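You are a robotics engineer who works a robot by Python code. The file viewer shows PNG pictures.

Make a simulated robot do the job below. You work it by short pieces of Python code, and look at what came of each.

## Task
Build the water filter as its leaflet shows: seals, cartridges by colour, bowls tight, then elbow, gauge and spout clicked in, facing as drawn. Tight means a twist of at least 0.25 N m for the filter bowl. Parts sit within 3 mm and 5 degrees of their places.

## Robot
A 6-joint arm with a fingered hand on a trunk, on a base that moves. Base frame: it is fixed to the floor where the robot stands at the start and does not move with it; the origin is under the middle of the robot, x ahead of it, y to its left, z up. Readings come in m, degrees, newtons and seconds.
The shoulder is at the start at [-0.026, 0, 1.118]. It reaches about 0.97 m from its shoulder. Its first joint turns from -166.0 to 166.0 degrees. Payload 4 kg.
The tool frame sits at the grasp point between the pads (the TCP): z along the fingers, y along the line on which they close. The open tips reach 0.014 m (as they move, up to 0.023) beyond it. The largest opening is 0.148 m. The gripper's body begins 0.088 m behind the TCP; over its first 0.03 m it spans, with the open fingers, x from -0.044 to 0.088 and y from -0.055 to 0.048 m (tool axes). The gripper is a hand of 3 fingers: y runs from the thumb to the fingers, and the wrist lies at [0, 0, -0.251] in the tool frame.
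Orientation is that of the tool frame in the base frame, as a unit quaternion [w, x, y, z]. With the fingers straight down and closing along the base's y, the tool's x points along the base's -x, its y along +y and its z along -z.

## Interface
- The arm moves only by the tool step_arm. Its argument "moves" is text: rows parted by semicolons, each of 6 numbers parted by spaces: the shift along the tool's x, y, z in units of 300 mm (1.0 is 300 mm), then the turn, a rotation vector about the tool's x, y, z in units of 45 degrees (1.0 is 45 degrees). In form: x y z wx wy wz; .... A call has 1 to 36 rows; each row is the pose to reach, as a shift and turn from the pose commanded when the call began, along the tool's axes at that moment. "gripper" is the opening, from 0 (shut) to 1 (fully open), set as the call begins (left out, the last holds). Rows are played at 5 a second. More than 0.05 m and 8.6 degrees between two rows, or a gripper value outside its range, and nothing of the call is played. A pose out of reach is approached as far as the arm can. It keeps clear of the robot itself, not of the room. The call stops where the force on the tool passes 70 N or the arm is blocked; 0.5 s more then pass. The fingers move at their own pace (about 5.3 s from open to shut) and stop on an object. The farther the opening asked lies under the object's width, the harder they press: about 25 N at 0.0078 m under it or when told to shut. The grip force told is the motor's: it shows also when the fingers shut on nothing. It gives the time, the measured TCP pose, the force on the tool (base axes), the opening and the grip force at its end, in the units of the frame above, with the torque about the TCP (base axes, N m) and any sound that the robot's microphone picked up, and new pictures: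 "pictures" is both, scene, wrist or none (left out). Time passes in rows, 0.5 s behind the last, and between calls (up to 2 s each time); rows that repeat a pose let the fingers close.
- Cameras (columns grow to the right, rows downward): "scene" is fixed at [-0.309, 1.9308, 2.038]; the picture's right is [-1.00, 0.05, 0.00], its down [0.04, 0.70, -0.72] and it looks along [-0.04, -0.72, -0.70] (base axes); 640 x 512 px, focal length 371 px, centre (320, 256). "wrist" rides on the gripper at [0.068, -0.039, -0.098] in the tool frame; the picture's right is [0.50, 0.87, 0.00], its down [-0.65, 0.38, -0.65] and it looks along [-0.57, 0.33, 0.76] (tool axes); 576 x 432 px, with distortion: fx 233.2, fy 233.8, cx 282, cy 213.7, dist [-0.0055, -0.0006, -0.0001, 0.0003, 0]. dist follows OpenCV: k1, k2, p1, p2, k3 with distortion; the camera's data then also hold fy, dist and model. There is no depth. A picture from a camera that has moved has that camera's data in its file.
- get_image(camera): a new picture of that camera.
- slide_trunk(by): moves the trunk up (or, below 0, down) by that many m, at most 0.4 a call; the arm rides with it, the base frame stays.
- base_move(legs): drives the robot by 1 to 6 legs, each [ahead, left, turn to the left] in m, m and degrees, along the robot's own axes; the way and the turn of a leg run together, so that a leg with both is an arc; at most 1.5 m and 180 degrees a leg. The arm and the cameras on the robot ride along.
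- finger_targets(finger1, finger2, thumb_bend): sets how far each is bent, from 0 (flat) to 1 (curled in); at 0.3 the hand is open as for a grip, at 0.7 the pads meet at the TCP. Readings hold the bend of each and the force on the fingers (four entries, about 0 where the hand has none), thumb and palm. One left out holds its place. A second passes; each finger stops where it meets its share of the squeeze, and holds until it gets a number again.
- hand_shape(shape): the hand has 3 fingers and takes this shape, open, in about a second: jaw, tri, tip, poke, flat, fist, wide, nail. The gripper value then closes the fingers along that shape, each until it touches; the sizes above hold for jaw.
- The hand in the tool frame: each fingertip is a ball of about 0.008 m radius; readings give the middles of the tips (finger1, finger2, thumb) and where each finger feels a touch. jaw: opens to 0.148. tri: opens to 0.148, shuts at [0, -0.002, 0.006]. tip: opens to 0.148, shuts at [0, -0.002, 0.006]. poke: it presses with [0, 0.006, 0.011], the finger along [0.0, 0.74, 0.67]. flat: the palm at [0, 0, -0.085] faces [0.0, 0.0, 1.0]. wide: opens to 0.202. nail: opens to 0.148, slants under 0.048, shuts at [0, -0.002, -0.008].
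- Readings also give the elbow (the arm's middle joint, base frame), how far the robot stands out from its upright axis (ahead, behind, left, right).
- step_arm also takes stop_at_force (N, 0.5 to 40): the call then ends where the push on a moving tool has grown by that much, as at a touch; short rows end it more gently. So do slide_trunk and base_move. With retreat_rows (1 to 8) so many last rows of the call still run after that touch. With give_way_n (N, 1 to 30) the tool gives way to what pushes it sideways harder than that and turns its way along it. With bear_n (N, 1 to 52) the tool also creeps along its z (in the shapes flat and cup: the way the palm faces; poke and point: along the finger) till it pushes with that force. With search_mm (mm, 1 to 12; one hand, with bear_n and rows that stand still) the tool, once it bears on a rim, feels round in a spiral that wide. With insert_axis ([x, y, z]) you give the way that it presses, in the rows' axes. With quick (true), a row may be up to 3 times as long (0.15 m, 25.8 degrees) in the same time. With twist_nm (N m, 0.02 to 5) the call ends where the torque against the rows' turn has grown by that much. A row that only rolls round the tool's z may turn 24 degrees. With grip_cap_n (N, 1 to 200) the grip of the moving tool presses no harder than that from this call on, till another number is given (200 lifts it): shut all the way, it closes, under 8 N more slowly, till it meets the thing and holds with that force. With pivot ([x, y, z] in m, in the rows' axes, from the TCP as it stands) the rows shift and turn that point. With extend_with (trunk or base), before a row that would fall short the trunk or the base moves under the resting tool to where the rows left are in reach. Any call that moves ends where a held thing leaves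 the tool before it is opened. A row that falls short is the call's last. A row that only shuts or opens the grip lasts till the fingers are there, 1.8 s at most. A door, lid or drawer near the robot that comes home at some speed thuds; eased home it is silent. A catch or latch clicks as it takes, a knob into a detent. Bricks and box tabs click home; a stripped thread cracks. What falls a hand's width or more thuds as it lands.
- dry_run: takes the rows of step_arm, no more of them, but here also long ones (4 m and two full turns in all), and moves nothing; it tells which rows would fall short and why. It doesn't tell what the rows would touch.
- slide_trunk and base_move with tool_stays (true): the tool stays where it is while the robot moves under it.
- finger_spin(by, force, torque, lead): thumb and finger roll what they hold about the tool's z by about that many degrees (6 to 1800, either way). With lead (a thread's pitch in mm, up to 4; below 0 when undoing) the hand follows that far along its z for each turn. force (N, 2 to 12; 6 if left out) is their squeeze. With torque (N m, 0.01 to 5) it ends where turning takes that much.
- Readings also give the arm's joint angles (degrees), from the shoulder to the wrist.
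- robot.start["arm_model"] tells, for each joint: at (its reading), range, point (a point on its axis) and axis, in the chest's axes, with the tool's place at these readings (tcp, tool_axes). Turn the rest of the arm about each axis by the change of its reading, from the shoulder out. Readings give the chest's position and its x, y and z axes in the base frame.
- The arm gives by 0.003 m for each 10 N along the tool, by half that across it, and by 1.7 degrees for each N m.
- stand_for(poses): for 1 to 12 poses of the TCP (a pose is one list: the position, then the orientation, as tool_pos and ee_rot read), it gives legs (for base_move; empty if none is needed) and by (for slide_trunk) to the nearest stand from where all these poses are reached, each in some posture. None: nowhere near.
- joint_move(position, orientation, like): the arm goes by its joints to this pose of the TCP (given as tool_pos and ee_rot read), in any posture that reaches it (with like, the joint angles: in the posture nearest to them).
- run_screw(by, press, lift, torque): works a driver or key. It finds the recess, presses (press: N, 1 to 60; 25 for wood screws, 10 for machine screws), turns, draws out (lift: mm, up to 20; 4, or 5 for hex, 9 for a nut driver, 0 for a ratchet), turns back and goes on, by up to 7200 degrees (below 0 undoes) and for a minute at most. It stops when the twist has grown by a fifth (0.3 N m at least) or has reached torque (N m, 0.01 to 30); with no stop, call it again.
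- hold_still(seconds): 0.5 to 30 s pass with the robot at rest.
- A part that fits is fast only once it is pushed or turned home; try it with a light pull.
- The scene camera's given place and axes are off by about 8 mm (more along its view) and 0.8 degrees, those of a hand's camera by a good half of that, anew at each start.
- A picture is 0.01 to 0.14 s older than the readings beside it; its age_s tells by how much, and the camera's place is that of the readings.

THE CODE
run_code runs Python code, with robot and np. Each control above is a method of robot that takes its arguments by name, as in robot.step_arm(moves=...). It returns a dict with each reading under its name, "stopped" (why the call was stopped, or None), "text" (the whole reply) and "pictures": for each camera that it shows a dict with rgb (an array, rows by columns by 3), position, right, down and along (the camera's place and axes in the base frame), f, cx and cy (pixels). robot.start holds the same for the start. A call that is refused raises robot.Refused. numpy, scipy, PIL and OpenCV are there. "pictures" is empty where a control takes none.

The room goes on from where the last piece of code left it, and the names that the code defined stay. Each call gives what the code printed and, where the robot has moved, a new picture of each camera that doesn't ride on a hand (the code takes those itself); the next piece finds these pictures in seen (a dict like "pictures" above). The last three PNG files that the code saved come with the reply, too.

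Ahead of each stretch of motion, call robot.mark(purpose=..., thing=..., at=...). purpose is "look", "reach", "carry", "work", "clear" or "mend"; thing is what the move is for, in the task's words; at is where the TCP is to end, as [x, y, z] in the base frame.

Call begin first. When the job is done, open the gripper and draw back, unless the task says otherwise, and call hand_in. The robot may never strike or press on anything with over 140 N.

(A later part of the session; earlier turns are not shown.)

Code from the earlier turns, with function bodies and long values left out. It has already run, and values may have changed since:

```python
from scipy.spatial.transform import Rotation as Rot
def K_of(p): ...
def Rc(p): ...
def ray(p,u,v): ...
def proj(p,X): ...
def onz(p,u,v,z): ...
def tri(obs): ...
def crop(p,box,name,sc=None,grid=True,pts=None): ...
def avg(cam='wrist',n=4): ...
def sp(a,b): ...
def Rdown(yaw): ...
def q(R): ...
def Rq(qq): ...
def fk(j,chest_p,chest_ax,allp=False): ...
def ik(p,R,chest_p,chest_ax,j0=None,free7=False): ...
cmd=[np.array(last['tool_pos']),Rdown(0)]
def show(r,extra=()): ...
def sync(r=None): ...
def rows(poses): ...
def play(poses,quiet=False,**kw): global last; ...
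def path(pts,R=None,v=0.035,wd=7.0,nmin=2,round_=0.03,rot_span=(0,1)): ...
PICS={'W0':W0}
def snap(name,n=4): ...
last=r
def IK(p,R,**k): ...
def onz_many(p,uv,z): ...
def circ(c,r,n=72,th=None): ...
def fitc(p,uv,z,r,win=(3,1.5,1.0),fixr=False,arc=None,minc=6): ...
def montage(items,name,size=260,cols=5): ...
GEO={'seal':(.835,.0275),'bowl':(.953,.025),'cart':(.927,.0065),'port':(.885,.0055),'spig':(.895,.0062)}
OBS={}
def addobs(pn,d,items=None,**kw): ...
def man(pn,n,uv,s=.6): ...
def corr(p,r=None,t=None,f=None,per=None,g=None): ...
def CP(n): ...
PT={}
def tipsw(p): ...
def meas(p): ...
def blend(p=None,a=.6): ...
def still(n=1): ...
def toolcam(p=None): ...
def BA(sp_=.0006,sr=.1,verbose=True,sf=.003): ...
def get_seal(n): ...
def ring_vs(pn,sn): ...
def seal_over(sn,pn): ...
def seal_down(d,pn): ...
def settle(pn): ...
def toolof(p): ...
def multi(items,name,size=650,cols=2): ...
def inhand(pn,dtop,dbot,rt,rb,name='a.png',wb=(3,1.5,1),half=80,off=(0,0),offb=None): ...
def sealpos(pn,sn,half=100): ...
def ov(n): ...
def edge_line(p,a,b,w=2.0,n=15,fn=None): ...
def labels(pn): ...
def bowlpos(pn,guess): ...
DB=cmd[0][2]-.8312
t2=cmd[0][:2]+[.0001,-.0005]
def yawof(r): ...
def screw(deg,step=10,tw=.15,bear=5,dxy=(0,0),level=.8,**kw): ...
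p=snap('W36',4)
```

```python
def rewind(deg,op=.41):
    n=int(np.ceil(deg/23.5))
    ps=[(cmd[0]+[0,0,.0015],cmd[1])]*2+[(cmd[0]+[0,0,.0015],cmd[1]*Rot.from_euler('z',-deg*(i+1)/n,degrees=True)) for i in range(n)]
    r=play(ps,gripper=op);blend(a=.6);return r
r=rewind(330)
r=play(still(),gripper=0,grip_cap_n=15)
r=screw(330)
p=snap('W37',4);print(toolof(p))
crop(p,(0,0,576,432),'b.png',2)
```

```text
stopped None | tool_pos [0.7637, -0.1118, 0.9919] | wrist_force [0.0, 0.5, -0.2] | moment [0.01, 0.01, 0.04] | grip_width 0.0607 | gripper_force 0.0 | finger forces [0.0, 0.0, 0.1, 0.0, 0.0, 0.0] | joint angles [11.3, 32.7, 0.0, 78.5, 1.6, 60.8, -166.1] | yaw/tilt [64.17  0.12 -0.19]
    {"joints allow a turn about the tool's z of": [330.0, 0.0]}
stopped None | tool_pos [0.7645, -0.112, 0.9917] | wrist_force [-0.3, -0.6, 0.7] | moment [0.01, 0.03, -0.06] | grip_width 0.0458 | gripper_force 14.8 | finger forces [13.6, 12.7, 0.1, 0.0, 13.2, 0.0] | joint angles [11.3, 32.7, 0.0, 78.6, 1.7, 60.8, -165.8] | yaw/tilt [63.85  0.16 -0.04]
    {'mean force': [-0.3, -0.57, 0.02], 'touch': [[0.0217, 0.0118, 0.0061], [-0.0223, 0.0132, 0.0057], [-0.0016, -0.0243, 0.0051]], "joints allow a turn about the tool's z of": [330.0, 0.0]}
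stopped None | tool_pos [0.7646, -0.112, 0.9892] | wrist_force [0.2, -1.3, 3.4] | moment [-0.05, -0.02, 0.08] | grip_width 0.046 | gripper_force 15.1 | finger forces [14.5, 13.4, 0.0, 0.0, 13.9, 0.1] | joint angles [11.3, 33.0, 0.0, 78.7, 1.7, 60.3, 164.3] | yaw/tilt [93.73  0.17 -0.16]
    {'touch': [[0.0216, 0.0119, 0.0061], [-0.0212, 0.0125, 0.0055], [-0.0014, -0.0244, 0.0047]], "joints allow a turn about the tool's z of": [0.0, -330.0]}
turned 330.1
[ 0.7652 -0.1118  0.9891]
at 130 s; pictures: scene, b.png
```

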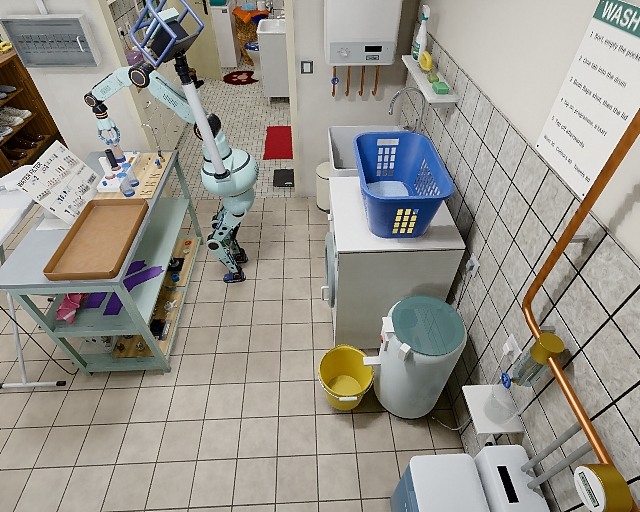

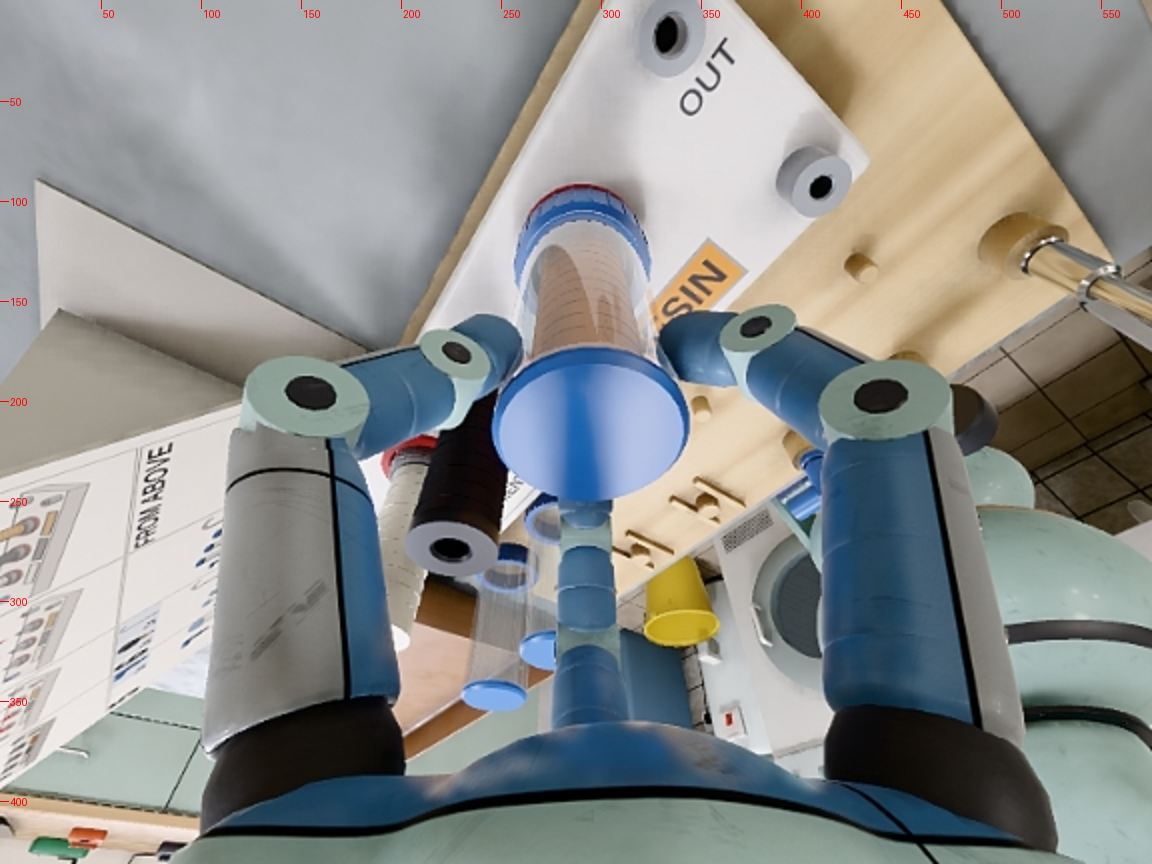

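```python
r=rewind(300)
r=play(still(),gripper=0,grip_cap_n=15)
r=screw(210,step=6,tw=.3,bear=4)
p=snap('W38',4);print(toolof(p))
multi([(n,(250,75,330,135)) for n in('W34','W36','W37','W38')],'b.png')
```

```text
stopped None | tool_pos [0.7645, -0.1113, 0.9885] | wrist_force [-0.2, 0.4, 0.5] | moment [0.0, -0.02, 0.02] | grip_width 0.0628 | gripper_force 0.1 | finger forces [0.1, 0.1, 0.0, 0.0, 0.0, 0.0] | joint angles [11.4, 33.2, 0.0, 78.5, 2.0, 60.8, -136.6] | yaw/tilt [34.33  0.01  0.36]
    {"joints allow a turn about the tool's z of": [300.0, -30.0]}
stopped None | tool_pos [0.7637, -0.112, 0.9871] | wrist_force [0.1, -0.2, -0.9] | moment [-0.02, 0.0, -0.02] | grip_width 0.0449 | gripper_force 15.0 | finger forces [12.7, 13.1, 0.0, 0.0, 12.9, 0.0] | joint angles [11.4, 33.2, 0.0, 78.6, 2.0, 60.7, -136.3] | yaw/tilt [34.08  0.04  0.25]
    {'mean force': [-0.11, -0.03, -0.01], 'touch': [[0.0216, 0.0119, 0.005], [-0.021, 0.0127, 0.0059], [-0.0009, -0.0248, 0.006]], "joints allow a turn about the tool's z of": [300.0, -30.0]}
stopped None | tool_pos [0.7631, -0.1126, 0.9851] | wrist_force [0.5, 0.5, 5.5] | moment [-0.01, -0.04, 0.03] | grip_width 0.045 | gripper_force 14.5 | finger forces [14.3, 14.1, 0.0, 0.0, 14.0, 0.1] | joint angles [11.4, 33.2, 0.0, 79.0, 2.0, 59.9, 73.8] | yaw/tilt [-175.87    0.12   -0.11]
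    {'touch': [[0.0222, 0.0113, 0.0051], [-0.0205, 0.0133, 0.0048], [-0.0009, -0.0258, 0.0061]], "joints allow a turn about the tool's z of": [90.0, -240.0]}
turned 210.1
[ 0.7646 -0.1113  0.9835]
at 142 s; pictures: scene, b.png
```

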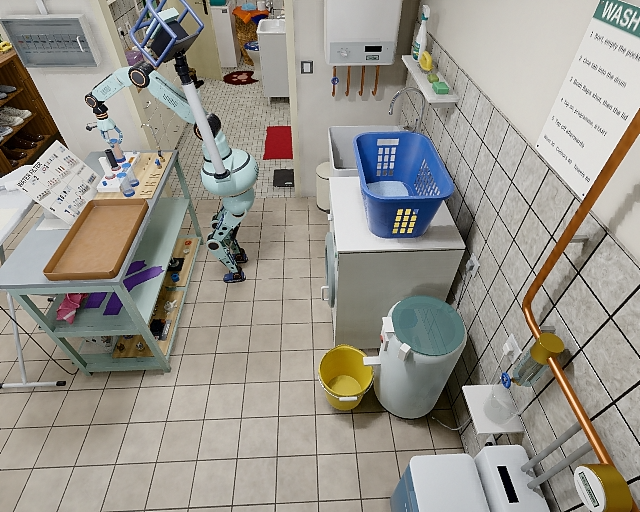

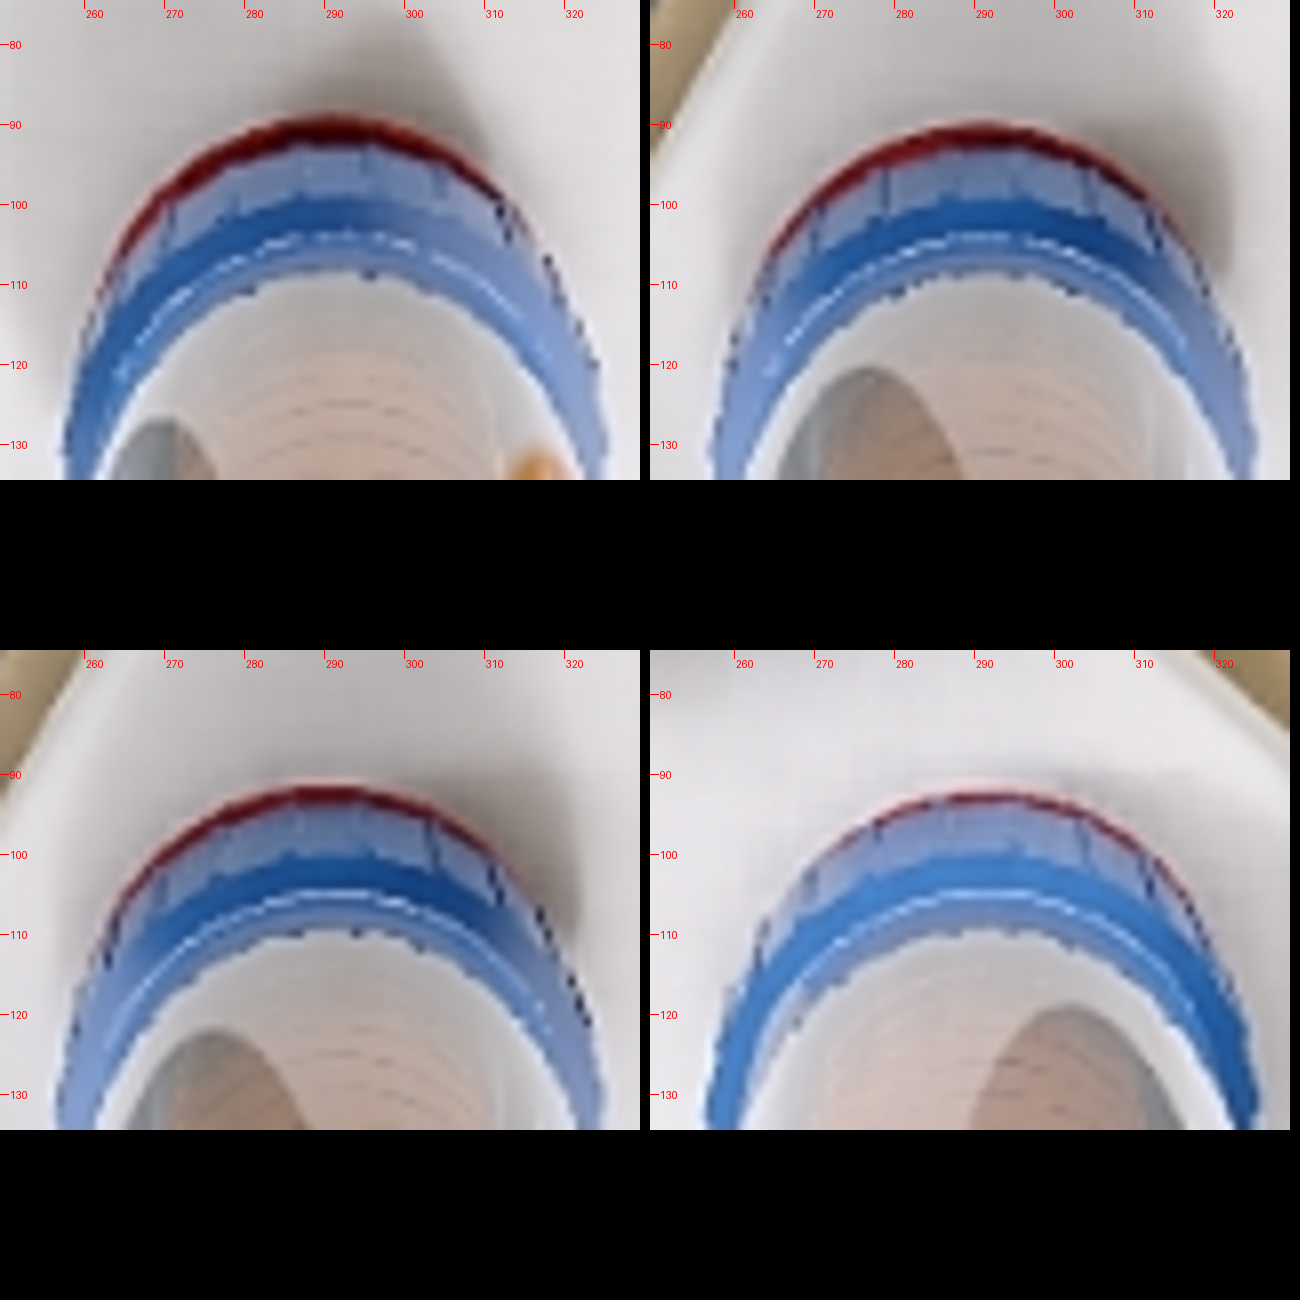

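```python
r=screw(94,step=6,tw=.3,bear=4)
print(r['text'])
```

```text
stopped None | tool_pos [0.7638, -0.112, 0.9841] | wrist_force [0.1, -0.1, 3.7] | moment [0.05, -0.02, 0.02] | grip_width 0.045 | gripper_force 15.1 | finger forces [13.9, 14.2, 0.0, 0.0, 14.4, 0.0] | joint angles [11.3, 33.3, 0.0, 78.9, 1.7, 60.0, 168.2] | yaw/tilt [89.84  0.16 -0.  ]
    {'touch': [[0.0221, 0.0121, 0.0053], [-0.0209, 0.0125, 0.0048], [-0.0011, -0.0246, 0.006]], "joints allow a turn about the tool's z of": [0.0, -340.0]}
turned 94.4
t: 145.4
tool_pos: [0.7638, -0.112, 0.9841]
ee_rot: [-0.001, -0.706, 0.708, -0.001]
wrist_force: [0.1, -0.1, 3.7]
moment: [0.05, -0.02, 0.02]
grip_width: 0.045
gripper_force: 15.1
shape: jaw
bend: [0.58, 0.58, 0.58]
finger forces: [13.9, 14.2, 0.0, 0.0, 14.4, 0.0]
fingertips: [[0.0259, 0.0152, 0.0046], [-0.026, 0.0152, 0.0047], [-0.0002, -0.0295, 0.0063]]
touch: [[0.0221, 0.0121, 0.0053], [-0.0209, 0.0125, 0.0048], [-0.0011, -0.0246, 0.006]]
joint angles: [11.3, 33.3, 0.0, 78.9, 1.7, 60.0, 168.2]
elbow: [0.457, -0.0461, 1.3745]
joints allow a turn about the tool's z of: [0.0, -340.0]
trunk travel left (down, up): [-0.269, 0.048]
robot x, y, heading: [0.2089, -0.0019, 0.1]
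stands out: [0.627, 0.282, 0.36, 0.26]
chest position: [0.1528, -0.0009, 1.122]
chest axes: [[0.9903, 0.0015, -0.1387], [-0.0015, 1.0, 0.0], [0.1387, 0.0002, 0.9903]]
at 145 s; pictures: scene
```

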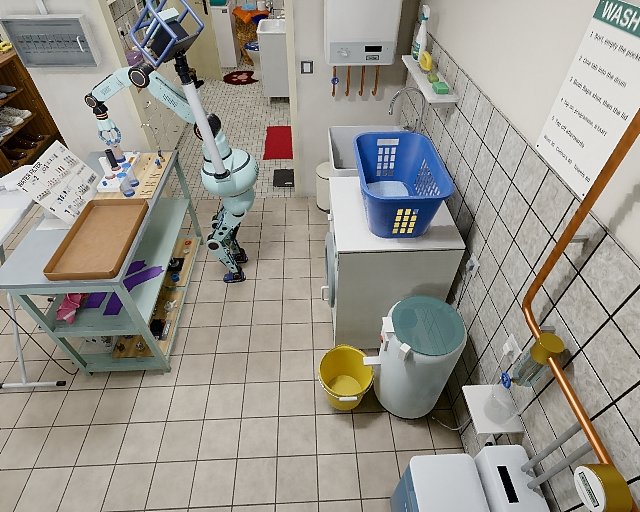

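```python
p=snap('W39',6)
it=[];GEO['port']=(.89,.0105);GEO['blak']=(.985,.018)
for pn in('W36','W37','W39'):
    c=corr(PICS[pn])
    for n,X,r_ in(('portG',PT['portG'],.0103),('portS',PT['portS'],.0108),('blak',np.array([*PT['spig2'][:2],.985]),.018),('bowl1',PT['bowl1'],.0255)):
        d=X-c['position'];a=np.degrees(np.arctan2(d[1],d[0]))
        f=fitc(c,proj(c,X)[0],X[2],r_,win=(3,1.5,1),arc=None if n=='bowl1' else[(a-100,a+100)],minc=3)
        OBS[(pn,n)]=f;it.append((pn+n,c,f))
    X=np.array([*PT['spig3'][:2],1.0]);f=fitc(c,(295,{'W36':213,'W37':216,'W39':218}[pn]),1.0,.024,win=(5,3,1.5,1),arc=[(20,220)]);it.append((pn+'top',c,f));PICS[pn]['top']=f
montage(it,'a.png',260,5)
BA(verbose=('port','blak','spig'))
for pn in('W36','W37','W39'):
    c=CP(pn);o,r_=ray(c,*PICS[pn]['top']['uv']);s_=((PT['spig3'][:2]-o[:2])@r_[:2])/(r_[:2]@r_[:2]);print(pn,o+s_*r_,c['position'])
```

```text
cost 214.6 dof 137 r [-0.03 -0.47 -0.14] [0.08 0.08 0.07] t [-5.8  2.5 -5.3] [0.4 0.8 0.8] f 0.0036 g [ 0.001   0.0019 -0.003 ]
blak [ 0.7619 -0.0083  0.9747] [ 3. 10.  7.] r [19.7, 20.2, 20.4]
portE [0.7679 0.1443 0.8907] [0.5 0.4 1.2] r [5.9, 6.1, 6.2, 5.8, 6.2]
portG [ 0.706  -0.1909  0.8897] [0.4 0.4 1.1] r [3.9, 4.1, 4.4, 4.2, 11.0, 8.7, 10.9]
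portS [ 0.7857 -0.1921  0.8899] [0.3 0.4 1.2] r [4.1, 4.8, 4.7, 5.1, 5.3, 11.0, 11.1, 11.0]
spig1 [0.7667 0.0645 0.904 ] [0.4 0.4 1.2] r [6.4, 6.2, 6.9, 6.2, 6.6]
spig2 [ 0.7659 -0.0238  0.9038] [0.3 0.3 1.1] r [6.6, 6.5, 7.3, 6.6, 6.7, 6.5, 6.6]
spig3 [ 0.7652 -0.1123  0.9034] [0.4 0.5 1.2] r [6.8, 6.9, 7.1, 6.6]
big {('W0', 'bowl1'): [-0.7, -0.9], ('W27', 'labR2'): [-0.9, 0.1], ('W37', 'portG'): [0.4, 5.2], ('W37', 'portS'): [-1.3, -0.5], ('W37', 'blak'): [0.0, -1.6], ('W37', 'bowl1'): [2.2, 0.3]}
W36 [ 0.7656 -0.1121  1.0036] [ 0.8137 -0.1752  1.0954]
W37 [ 0.7652 -0.1123  1.0026] [ 0.8142 -0.1754  1.0924]
W39 [ 0.7656 -0.1121  0.9977] [ 0.81   -0.1781  1.0858]
at 145 s; pictures: a.png
```

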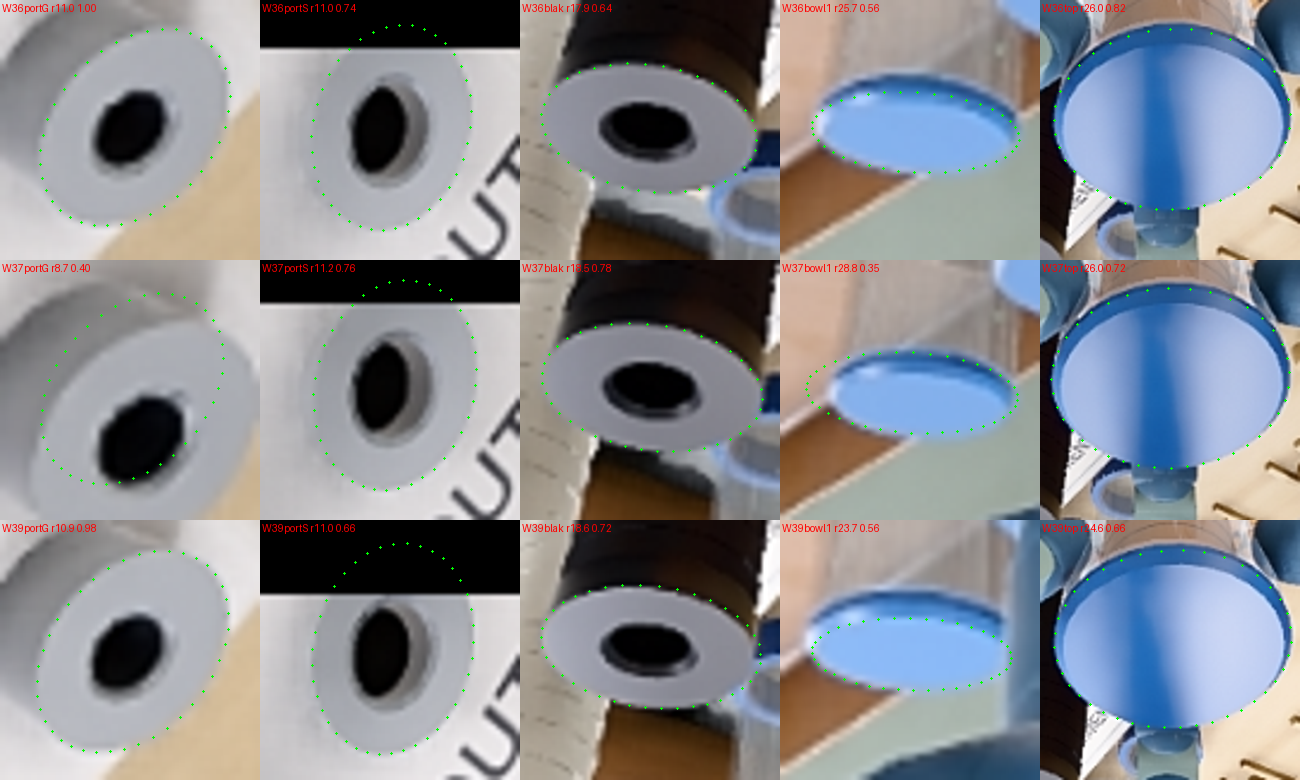

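```python
for k in list(OBS):
    if k[0]=='W37' or k[1]=='blak' or (k[0] in('W36','W39') and k[1]=='bowl1'): del OBS[k]
BA(verbose=('port','spig','bowl'))
cmd[0][2]-=0.0
def rewind(deg,op=.41,up=.003):
    n=int(np.ceil(deg/23.5))
    ps=[(cmd[0]+[0,0,.0015],cmd[1])]*2+[(cmd[0]+[0,0,.0015+up*(i+1)/n],cmd[1]*Rot.from_euler('z',-deg*(i+1)/n,degrees=True)) for i in range(n)]
    r=play(ps,gripper=op,quiet=True);blend(a=.6);return r
r=rewind(300,up=.004)
r=play(still(),gripper=0,grip_cap_n=15)
r=screw(210,step=6,tw=.3,bear=4)
p=snap('W40',4);print(toolof(p))
multi([(n,(250,75,330,135)) for n in('W39','W40')],'b.png')
```

```text
cost 80.9 dof 124 r [-0.09 -0.48 -0.06] [0.08 0.08 0.07] t [-6.   2.1 -5.1] [0.4 0.8 0.8] f 0.0022 g [ 0.0002  0.0011 -0.0012]
bowl1 [0.639  0.1825 0.9546] [0.9 0.5 1.2] r [25.4, 25.9, 26.0]
bowl2 [0.6429 0.0876 0.9538] [0.4 0.5 1. ] r [27.2, 25.8, 27.0, 26.1]
portE [0.7678 0.1443 0.8904] [0.5 0.4 1.2] r [5.9, 6.1, 6.2, 5.8, 6.2]
portG [ 0.7057 -0.1907  0.8896] [0.4 0.4 1.2] r [3.9, 4.1, 4.3, 4.2, 11.0, 10.9]
portS [ 0.7859 -0.1922  0.8894] [0.4 0.4 1.2] r [4.1, 4.8, 4.7, 5.1, 5.3, 11.0, 11.0]
spig1 [0.7667 0.0645 0.9035] [0.5 0.4 1.2] r [6.4, 6.2, 6.8, 6.2, 6.5]
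spig2 [ 0.7657 -0.0237  0.9035] [0.3 0.3 1.1] r [6.6, 6.5, 7.3, 6.6, 6.7, 6.5, 6.6]
spig3 [ 0.765  -0.1123  0.9031] [0.4 0.5 1.2] r [6.8, 6.9, 7.0, 6.6]
big {('W27', 'labR2'): [-0.9, 0.1]}
stopped None | tool_pos [0.7641, -0.1116, 0.9874] | wrist_force [0.3, -0.6, 0.0] | moment [-0.01, -0.01, -0.08] | grip_width 0.0453 | gripper_force 15.0 | finger forces [12.1, 12.8, 0.0, 0.0, 13.6, 0.0] | joint angles [11.4, 33.0, 0.0, 78.9, 1.9, 60.3, -132.0] | yaw/tilt [29.8  -0.11 -0.03]
    {'mean force': [0.24, -0.33, 0.15], 'touch': [[0.0215, 0.0116, 0.0049], [-0.0222, 0.0129, 0.006], [-0.0012, -0.0236, 0.0058]], "joints allow a turn about the tool's z of": [300.0, -40.0]}
stopped stopped in row 25: the torque grew by the amount asked; the commanded pose is now the measured one | tool_pos [0.7637, -0.1118, 0.9871] | wrist_force [-0.4, -1.1, 0.6] | moment [0.05, 0.02, 0.25] | grip_width 0.0457 | gripper_force 15.3 | finger forces [13.9, 13.0, 0.0, 0.0, 14.6, 0.0] | joint angles [11.4, 33.2, 0.0, 78.8, 1.8, 60.4, 9.0] | yaw/tilt [-111.1     0.06   -0.09]
    {'touch': [[0.0233, 0.0109, 0.0047], [-0.0196, 0.0136, 0.0052], [-0.0004, -0.0239, 0.0052]], "joints allow a turn about the tool's z of": [160.0, -180.0], 'stopped in row 25': 'the torque grew by the amount asked; the commanded pose is now the measured one'}
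turned 141.0
[ 0.7639 -0.1129  0.986 ]
at 156 s; pictures: scene, b.png
```

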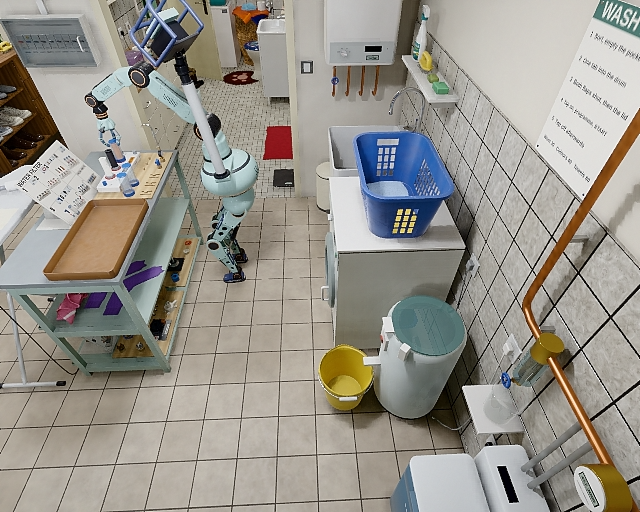

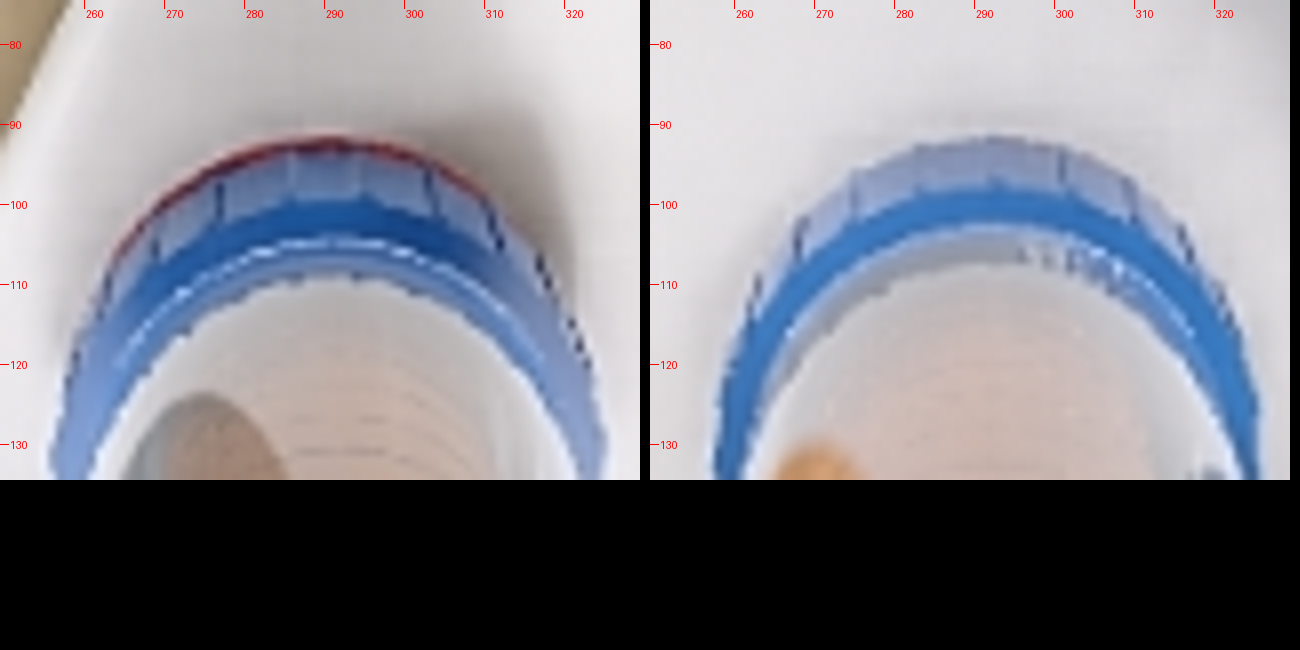

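```python
r=screw(16,step=2,tw=.15,bear=0,level=0)
print(r['text'][-300:])
```

```text
stopped stopped in row 3: the torque grew by the amount asked; the commanded pose is now the measured one | tool_pos [0.7638, -0.1117, 0.9872] | wrist_force [0.0, 0.4, -1.1] | moment [0.01, 0.02, 0.37] | grip_width 0.0456 | gripper_force 15.0 | finger forces [13.2, 12.6, 0.0, 0.0, 14.5, 0.0] | joint angles [11.5, 33.2, 0.0, 78.7, 2.0, 60.5, 10.8] | yaw/tilt [-113.      0.19   -0.29]
    {'touch': [[0.0233, 0.0115, 0.0046], [-0.0203, 0.0133, 0.005], [0.0003, -0.0236, 0.0057]], "joints allow a turn about the tool's z of": [160.0, -180.0], 'stopped in row 3': 'the torque grew by the amount asked; the commanded pose is now the measured one'}
turned 1.8
, y, heading: [0.2089, -0.0019, 0.1]
stands out: [0.616, 0.282, 0.36, 0.26]
chest position: [0.153, -0.0009, 1.122]
chest axes: [[0.9903, 0.0015, -0.1388], [-0.0015, 1.0, 0.0], [0.1388, 0.0002, 0.9903]]
stopped in row 3: the torque grew by the amount asked; the commanded pose is now the measured one
at 157 s; pictures: scene
```

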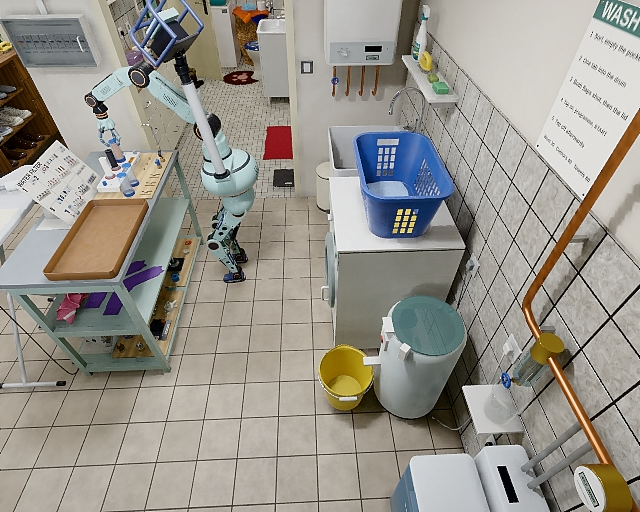

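```python
def ypath(pts,yaw,v=.03,wd=8.2,round_=.035,rot_span=(0,1),nmin=2):
    # path with the yaw unwrapped by the wrist joint, ending level
    y0=(cmd[1]*Rdown(0).inv()).as_euler('ZYX',degrees=True)[0];ye=-last['joint angles'][6]-92
    y0+=360*round((ye-y0)/360);dy=yaw-y0
    tilt=(cmd[1]*Rdown(y0).inv()).as_rotvec()
    ps=path(pts,Rot.from_euler('z',dy/4,degrees=True)*cmd[1],v=v,wd=wd/4,round_=round_,rot_span=rot_span,nmin=nmin);out=[]
    for i,(p_,R_) in enumerate(ps):
        a=np.degrees((R_*cmd[1].inv()).as_rotvec()[2])*4
        out.append((p_,Rot.from_rotvec(tilt*(1-(i+1)/len(ps)))*Rdown(y0+a)))
    return out
robot.mark(purpose='clear',thing='filter bowl',at=[*cmd[0][:2],1.04])
r=play(still(2),gripper=0.47,quiet=True)
g=PT['bowl2']
robot.mark(purpose='reach',thing='filter bowl',at=[g[0],g[1],.944])
r=play(ypath([[*cmd[0][:2],1.05],[g[0],g[1],1.04],[g[0],g[1],.982]],74,rot_span=(.03,1)))
p=snap('W41',4);crop(p,(0,0,576,432),'a.png',2);b=bowlpos('W41',g[:2]);print(b-toolof(p))
```

```text
stopped None | tool_pos [0.6455, 0.0886, 0.9817] | wrist_force [-0.9, -1.0, -0.1] | moment [0.0, 0.0, -0.01] | grip_width 0.0699 | gripper_force 0.2 | finger forces [0.1, 0.0, 0.1, 0.0, 0.0, 0.1] | joint angles [-11.4, 17.3, 0.0, 108.2, -2.8, 46.6, -150.2] | yaw/tilt [73.42  0.27 -0.37]
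    {"joints allow a turn about the tool's z of": [320.0, -20.0]}
bowl [0.6441 0.0897 0.954 ] 0.0258596853684047 0.5972222222222222
[-0.0023  0.0011 -0.027 ]
at 164 s; pictures: scene, a.png, c.png
```

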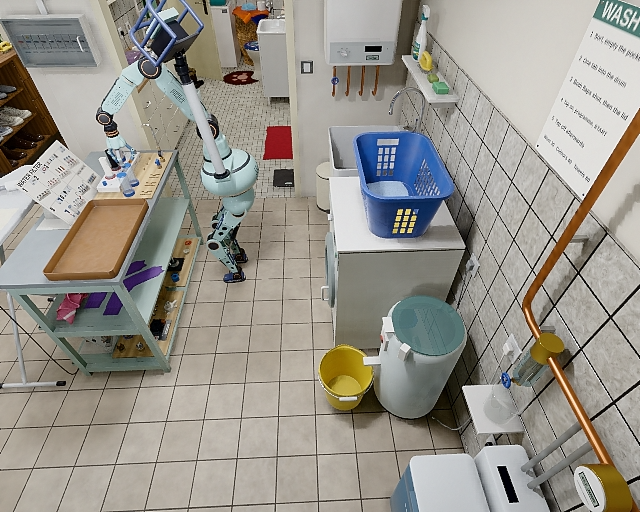

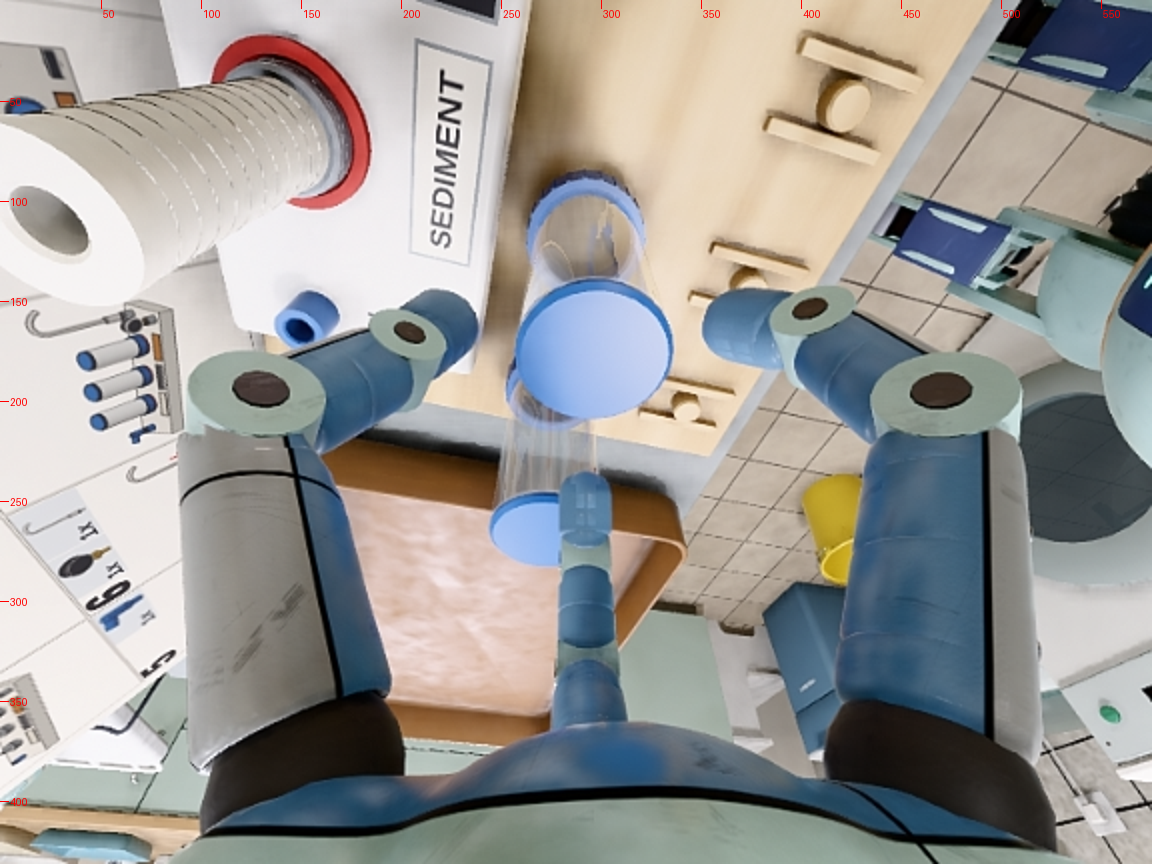

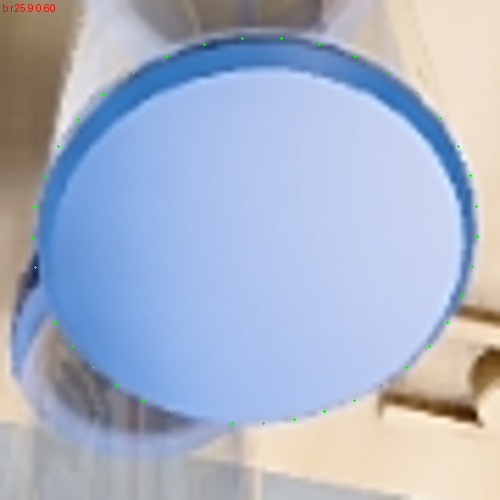

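```python
def fetch_bowl(p,b,sn,yaw,pn):
    global DB
    cmd[0]=meas(p);cmd[1]=Rot.from_rotvec(.9*(p['tool'][1]*cmd[1].inv()).as_rotvec())*cmd[1]
    g=np.r_[cmd[0][:2]+(b-toolof(p))[:2]-[.0001,.0008],.945]
    r=play(path([[g[0],g[1],.975],g],Rdown(yaw),v=.012))
    r=play(still(7),gripper=0,grip_cap_n=22);DB=(cmd[0][2]+r['tool_pos'][2])/2-.8312
    if abs(r['grip_width']-.047)>.004: return
    t=PT[sn][:2]
    robot.mark(purpose='carry',thing='filter bowl',at=[*t,.995])
    r=play(path([[*cmd[0][:2],1.135],[*t,1.135],[*t,1.108]],v=.03,round_=.035))
    p=snap(pn,4);top,bot=inhand(pn,.0102,-DB,.0242,.029,half=60,name='/tmp/x.bmp')
    c=corr(p);crop(p,(200,20,400,260),'b.png',5,pts=np.r_[proj(c,circ([*t,.871],.0287,36)),proj(c,circ([*t,.9855],.0182,36)),proj(c,circ(toolof(p)+bot,.029,36))])
    d=t-(toolof(p)+bot)[:2];print('shift',d);return d
d=fetch_bowl(p,b,'spig2',74,'W42')
```

```text
stopped None | tool_pos [0.6426, 0.0908, 0.9435] | wrist_force [0.7, -0.5, -0.7] | moment [0.0, -0.01, -0.02] | grip_width 0.0699 | gripper_force 0.0 | finger forces [0.0, 0.1, 0.0, 0.1, 0.1, 0.0] | joint angles [-11.2, 20.8, 0.0, 110.0, -2.1, 41.7, -151.1] | yaw/tilt [73.9   0.11  0.23]
    {"joints allow a turn about the tool's z of": [320.0, -20.0]}
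stopped None | tool_pos [0.6425, 0.0909, 0.9434] | wrist_force [0.0, 0.3, -0.8] | moment [-0.03, 0.04, -0.01] | grip_width 0.047 | gripper_force 21.8 | finger forces [19.3, 18.3, 0.1, 0.1, 18.9, 0.0] | joint angles [-11.2, 20.8, 0.0, 110.0, -2.1, 41.7, -151.1] | yaw/tilt [73.9   0.11  0.23]
    {'mean force': [0.23, -0.04, -0.03], 'touch': [[0.0227, 0.0134, 0.0046], [-0.0201, 0.0142, 0.0051], [-0.0015, -0.0246, 0.0051]], "joints allow a turn about the tool's z of": [320.0, -20.0]}
stopped None | tool_pos [0.7657, -0.0236, 1.1073] | wrist_force [-0.5, 0.3, -1.1] | moment [0.02, 0.02, 0.01] | grip_width 0.047 | gripper_force 22.4 | finger forces [18.7, 18.4, 0.0, 0.1, 19.5, 0.0] | joint angles [2.7, 26.0, 0.0, 70.6, 0.5, 75.7, -166.6] | yaw/tilt [73.9   0.11  0.23]
    {'touch': [[0.0228, 0.0127, 0.0051], [-0.0204, 0.014, 0.0049], [-0.0005, -0.0242, 0.0048]], "joints allow a turn about the tool's z of": [340.0, 0.0]}
tool [ 0.765  -0.024   1.1057] read [ 0.7657 -0.0236  1.1073] cmd [ 0.7657 -0.0237  1.108 ] top [-2.0044  4.9368 10.2   ] bot [  -0.794     1.2691 -113.    ] 0.26 0.9
shift [ 0.0015 -0.001 ]
at 172 s; pictures: scene, b.png
```

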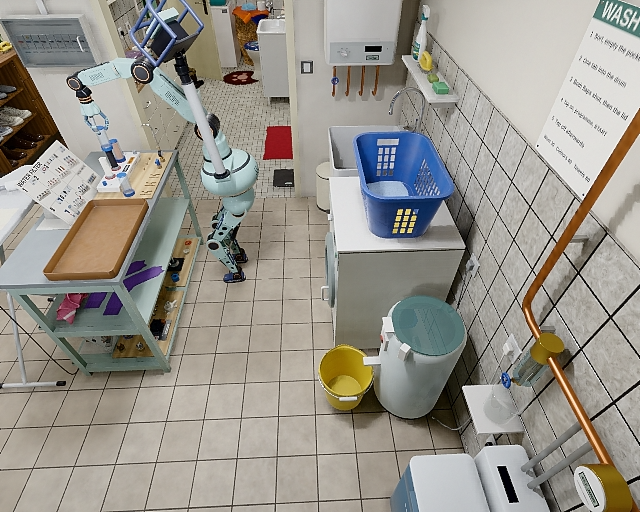

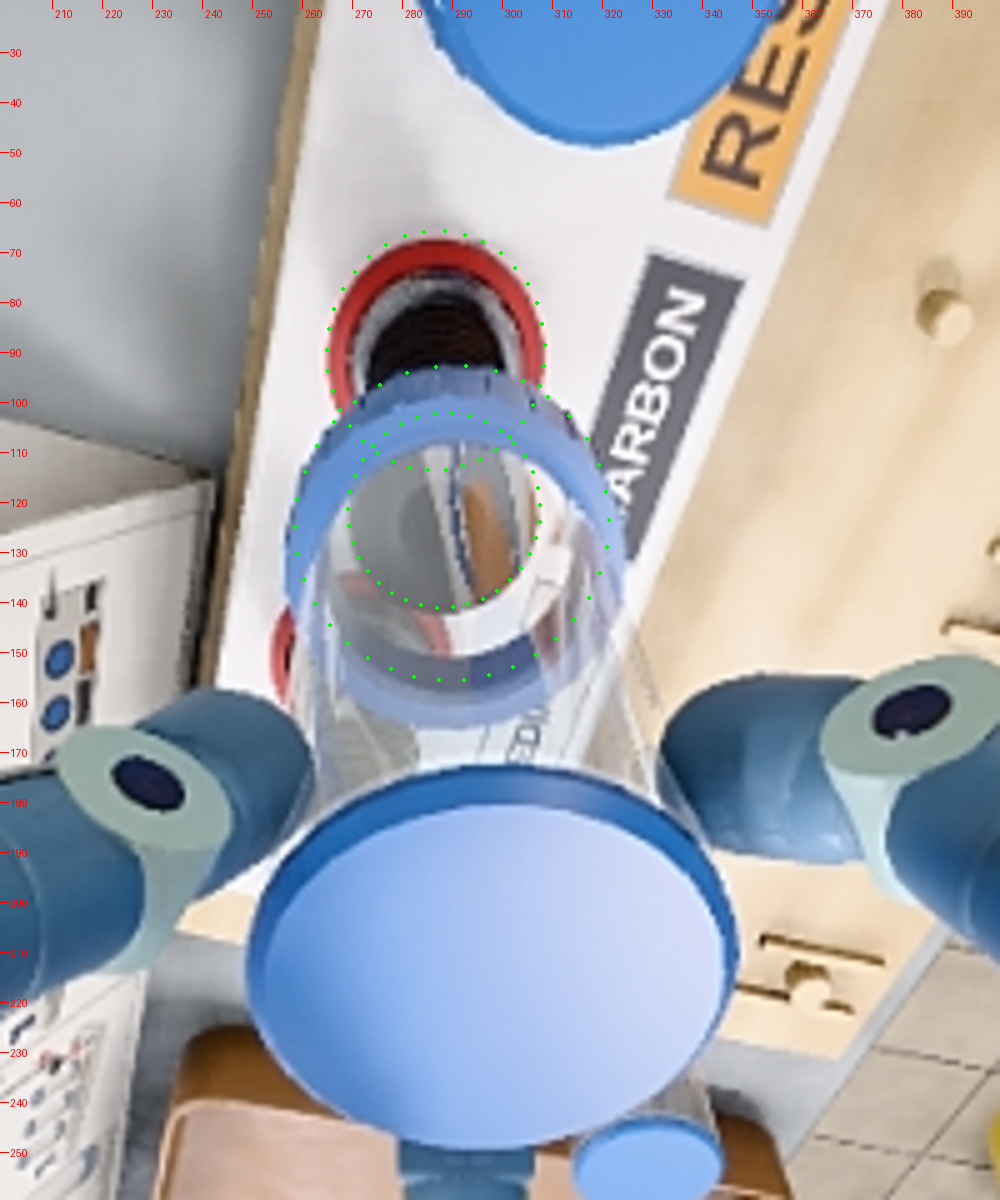

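```python
def bowl_down(d,sn,pn):
    t2=cmd[0][:2]+d
    r=play(path([[*t2,1.10],[*t2,1.005]],v=.015))
    p=snap(pn,3)
    top,bot=inhand(pn,.0102,-DB,.0242,.029,half=60,name='/tmp/x.bmp')
    sc_=sealpos(pn,sn);d=(sc_[:2]+PT[sn][:2])/2-(toolof(p)+bot)[:2];print('shift',d)
    if np.linalg.norm(d)<.003:
        t2=cmd[0][:2]+d
        r=play(path([[*t2,1.002],[*t2,.988]],v=.003),stop_at_force=5)
        p=snap(pn+'b',3);print(toolof(p),'bottom z',meas(p)[2]-DB)
    crop(p,(230,60,350,180),'b.png',7)
bowl_down(np.array([.001,-.0003]),'spig2','W43')
```

```text
stopped None | tool_pos [0.764, -0.0242, 1.003] | wrist_force [0.5, 0.5, -0.6] | moment [0.0, 0.01, -0.05] | grip_width 0.047 | gripper_force 21.8 | finger forces [18.7, 18.9, 0.1, 0.0, 20.0, 0.0] | joint angles [2.6, 30.7, 0.0, 80.2, 0.5, 61.5, -166.6] | yaw/tilt [73.9   0.11  0.23]
    {'touch': [[0.0225, 0.0133, 0.005], [-0.0223, 0.0134, 0.0052], [-0.0008, -0.0243, 0.0059]], "joints allow a turn about the tool's z of": [340.0, 0.0]}
tool [ 0.7659 -0.0244  1.002 ] read [ 0.764  -0.0242  1.003 ] cmd [ 0.7667 -0.024   1.005 ] top [-2.3003  4.9284 10.2   ] bot [   0.33      1.1402 -113.    ] 0.42 0.7
seal [ 0.7664 -0.0231  0.871 ] 1.0
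shift [-0.0002 -0.0001]
stopped stopped in row 7: the force on the tool changed by as much as was asked; the commanded pose now lies on the row's line, as far along as the tool got | tool_pos [0.7661, -0.023, 0.9954] | wrist_force [-0.9, 0.8, -0.1] | moment [-0.03, 0.07, 0.02] | grip_width 0.0473 | gripper_force 21.8 | finger forces [19.4, 19.3, 0.0, 0.1, 19.8, 0.0] | joint angles [2.6, 31.5, 0.0, 80.2, 0.5, 60.7, -166.6] | yaw/tilt [73.9   0.07  0.48]
    {'touch': [[0.0236, 0.0137, 0.0051], [-0.0217, 0.0122, 0.0051], [-0.0003, -0.0238, 0.0052]], "joints allow a turn about the tool's z of": [340.0, 0.0], 'stopped in row 7': "the force on the tool changed by as much as was asked; the commanded pose now lies on the row's line, as far along as the tool got"}
[ 0.7668 -0.0241  0.9938] bottom z 0.8815752195834418
at 176 s; pictures: scene, b.png
```

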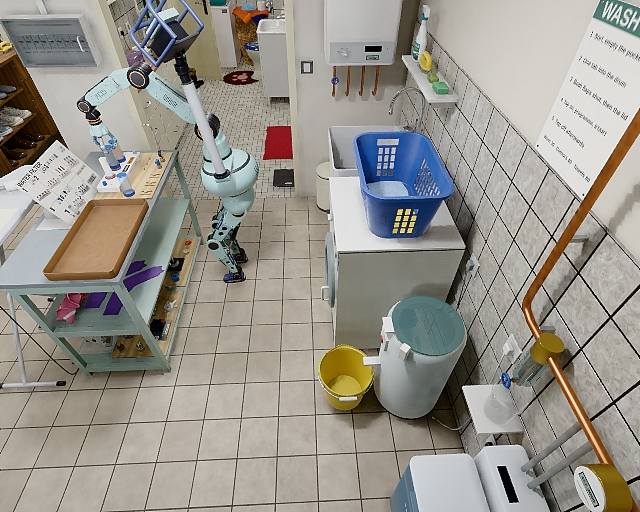

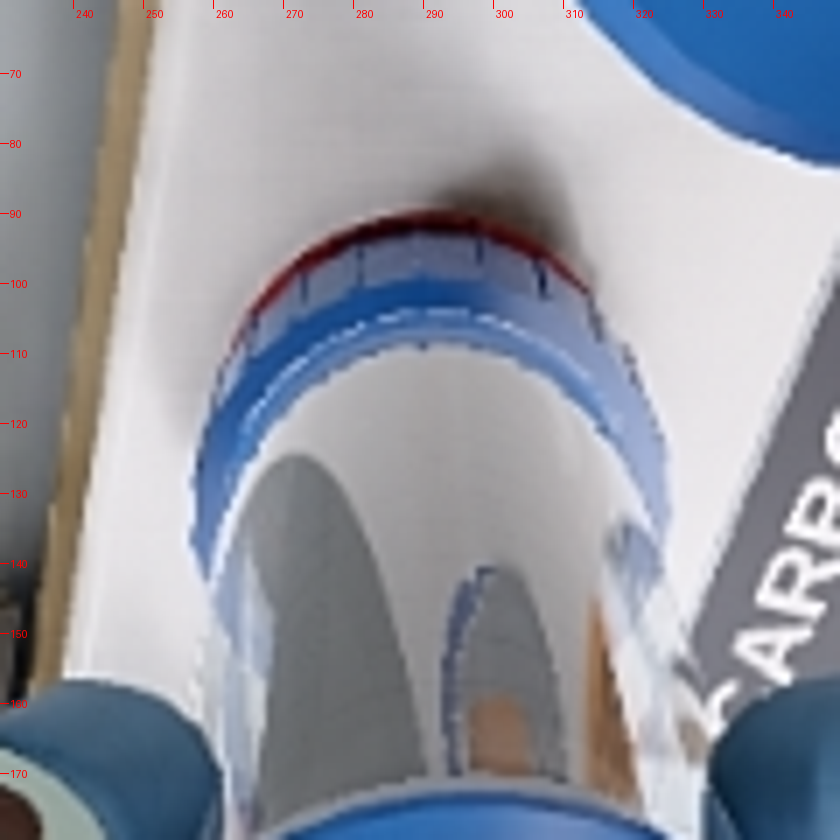

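```python
tc=corr(toolcam())
for n,uvs in(('closed',[(228,175.5),(156,196)]),('open.47',[(204,165.5),(130,194)]),('open1',[(128,132),(118,194)]),('cart',[(240,180),(170,198)])):
    for uv,x in zip(uvs,(.0085,.0098)):
        o,r_=ray(tc,*uv);print(n,((o+r_*(x-o[0])/r_[0])*1e3).round(1))
for uv,x in (((210,171),.0085),((123,196),.0098)):
    o,r_=ray(tc,*uv);print('edge',((o+r_*(x-o[0])/r_[0])*1e3).round(1))
```

```text
closed [  8.5 -39.2 -17. ]
closed [  9.8 -57.8 -45.7]
open.47 [  8.5 -49.6 -17.7]
open.47 [  9.8 -63.8 -48.8]
open1 [  8.5 -78.5 -18.4]
open1 [  9.8 -66.2 -50.4]
cart [  8.5 -33.8 -16.3]
cart [  9.8 -54.1 -44.2]
edge [  8.5 -46.6 -19.5]
edge [  9.8 -64.9 -50.4]
at 176 s; pictures: none, as the robot has not moved
```

```python
def run_down(sn):
    robot.mark(purpose='work',thing='filter bowl',at=[*PT[sn][:2],.987])
    tot=0
    for i,(st,rw) in enumerate(((12,0),(16,320),(14,320))):
        if rw:
            rewind(rw,up=.002);play(still(),gripper=0,grip_cap_n=13,quiet=True)
        j0=last['joint angles'][6]
        r=screw(167-j0,step=st,tw=.2,bear=4,**({'grip_cap_n':13,'gripper':0} if i==0 else {}));tot+=r['joint angles'][6]-j0
        if r['stopped'] or np.hypot(*r['wrist_force'][:2])>9: break
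    print('total',tot);return r
r=run_down('spig2')
p=snap('W44',3);crop(p,(200,40,400,260),'b.png',5)
```

```text
stopped None | tool_pos [0.7656, -0.0241, 0.9921] | wrist_force [0.2, 3.5, 2.7] | moment [0.03, 0.01, 0.02] | grip_width 0.0476 | gripper_force 13.1 | finger forces [10.1, 11.6, 0.0, 0.1, 12.0, 0.1] | joint angles [2.7, 31.1, 0.0, 81.4, 0.8, 59.2, 166.7] | yaw/tilt [100.39  -0.21  -0.43]
    {'touch': [[0.0235, 0.0125, 0.0049], [-0.0218, 0.0108, 0.0053], [-0.0013, -0.0248, 0.0058]], "joints allow a turn about the tool's z of": [0.0, -340.0]}
turned 333.3
stopped None | tool_pos [0.7663, -0.0242, 0.9905] | wrist_force [0.8, 0.3, 2.6] | moment [0.05, -0.02, 0.04] | grip_width 0.045 | gripper_force 12.7 | finger forces [11.0, 13.4, 0.0, 0.1, 12.3, 0.0] | joint angles [2.6, 31.5, 0.0, 80.9, 0.5, 59.7, 167.4] | yaw/tilt [99.98  0.16  0.01]
    {'touch': [[0.0194, 0.0119, 0.0051], [-0.0225, 0.0124, 0.0052], [-0.0004, -0.0234, 0.006]], "joints allow a turn about the tool's z of": [0.0, -340.0]}
turned 320.6
stopped None | tool_pos [0.7657, -0.0244, 0.9883] | wrist_force [0.6, 1.2, 5.4] | moment [0.09, -0.03, 0.06] | grip_width 0.0453 | gripper_force 13.1 | finger forces [10.5, 14.3, 0.0, 0.0, 12.1, 0.0] | joint angles [2.8, 31.7, 0.0, 81.0, 0.9, 59.5, 166.9] | yaw/tilt [99.98 -0.41  0.05]
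    {'touch': [[0.02, 0.0135, 0.0056], [-0.0231, 0.0112, 0.0064], [-0.0005, -0.0253, 0.0057]], "joints allow a turn about the tool's z of": [0.0, -340.0]}
turned 319.7
total 973.6
at 201 s; pictures: scene, b.png
```

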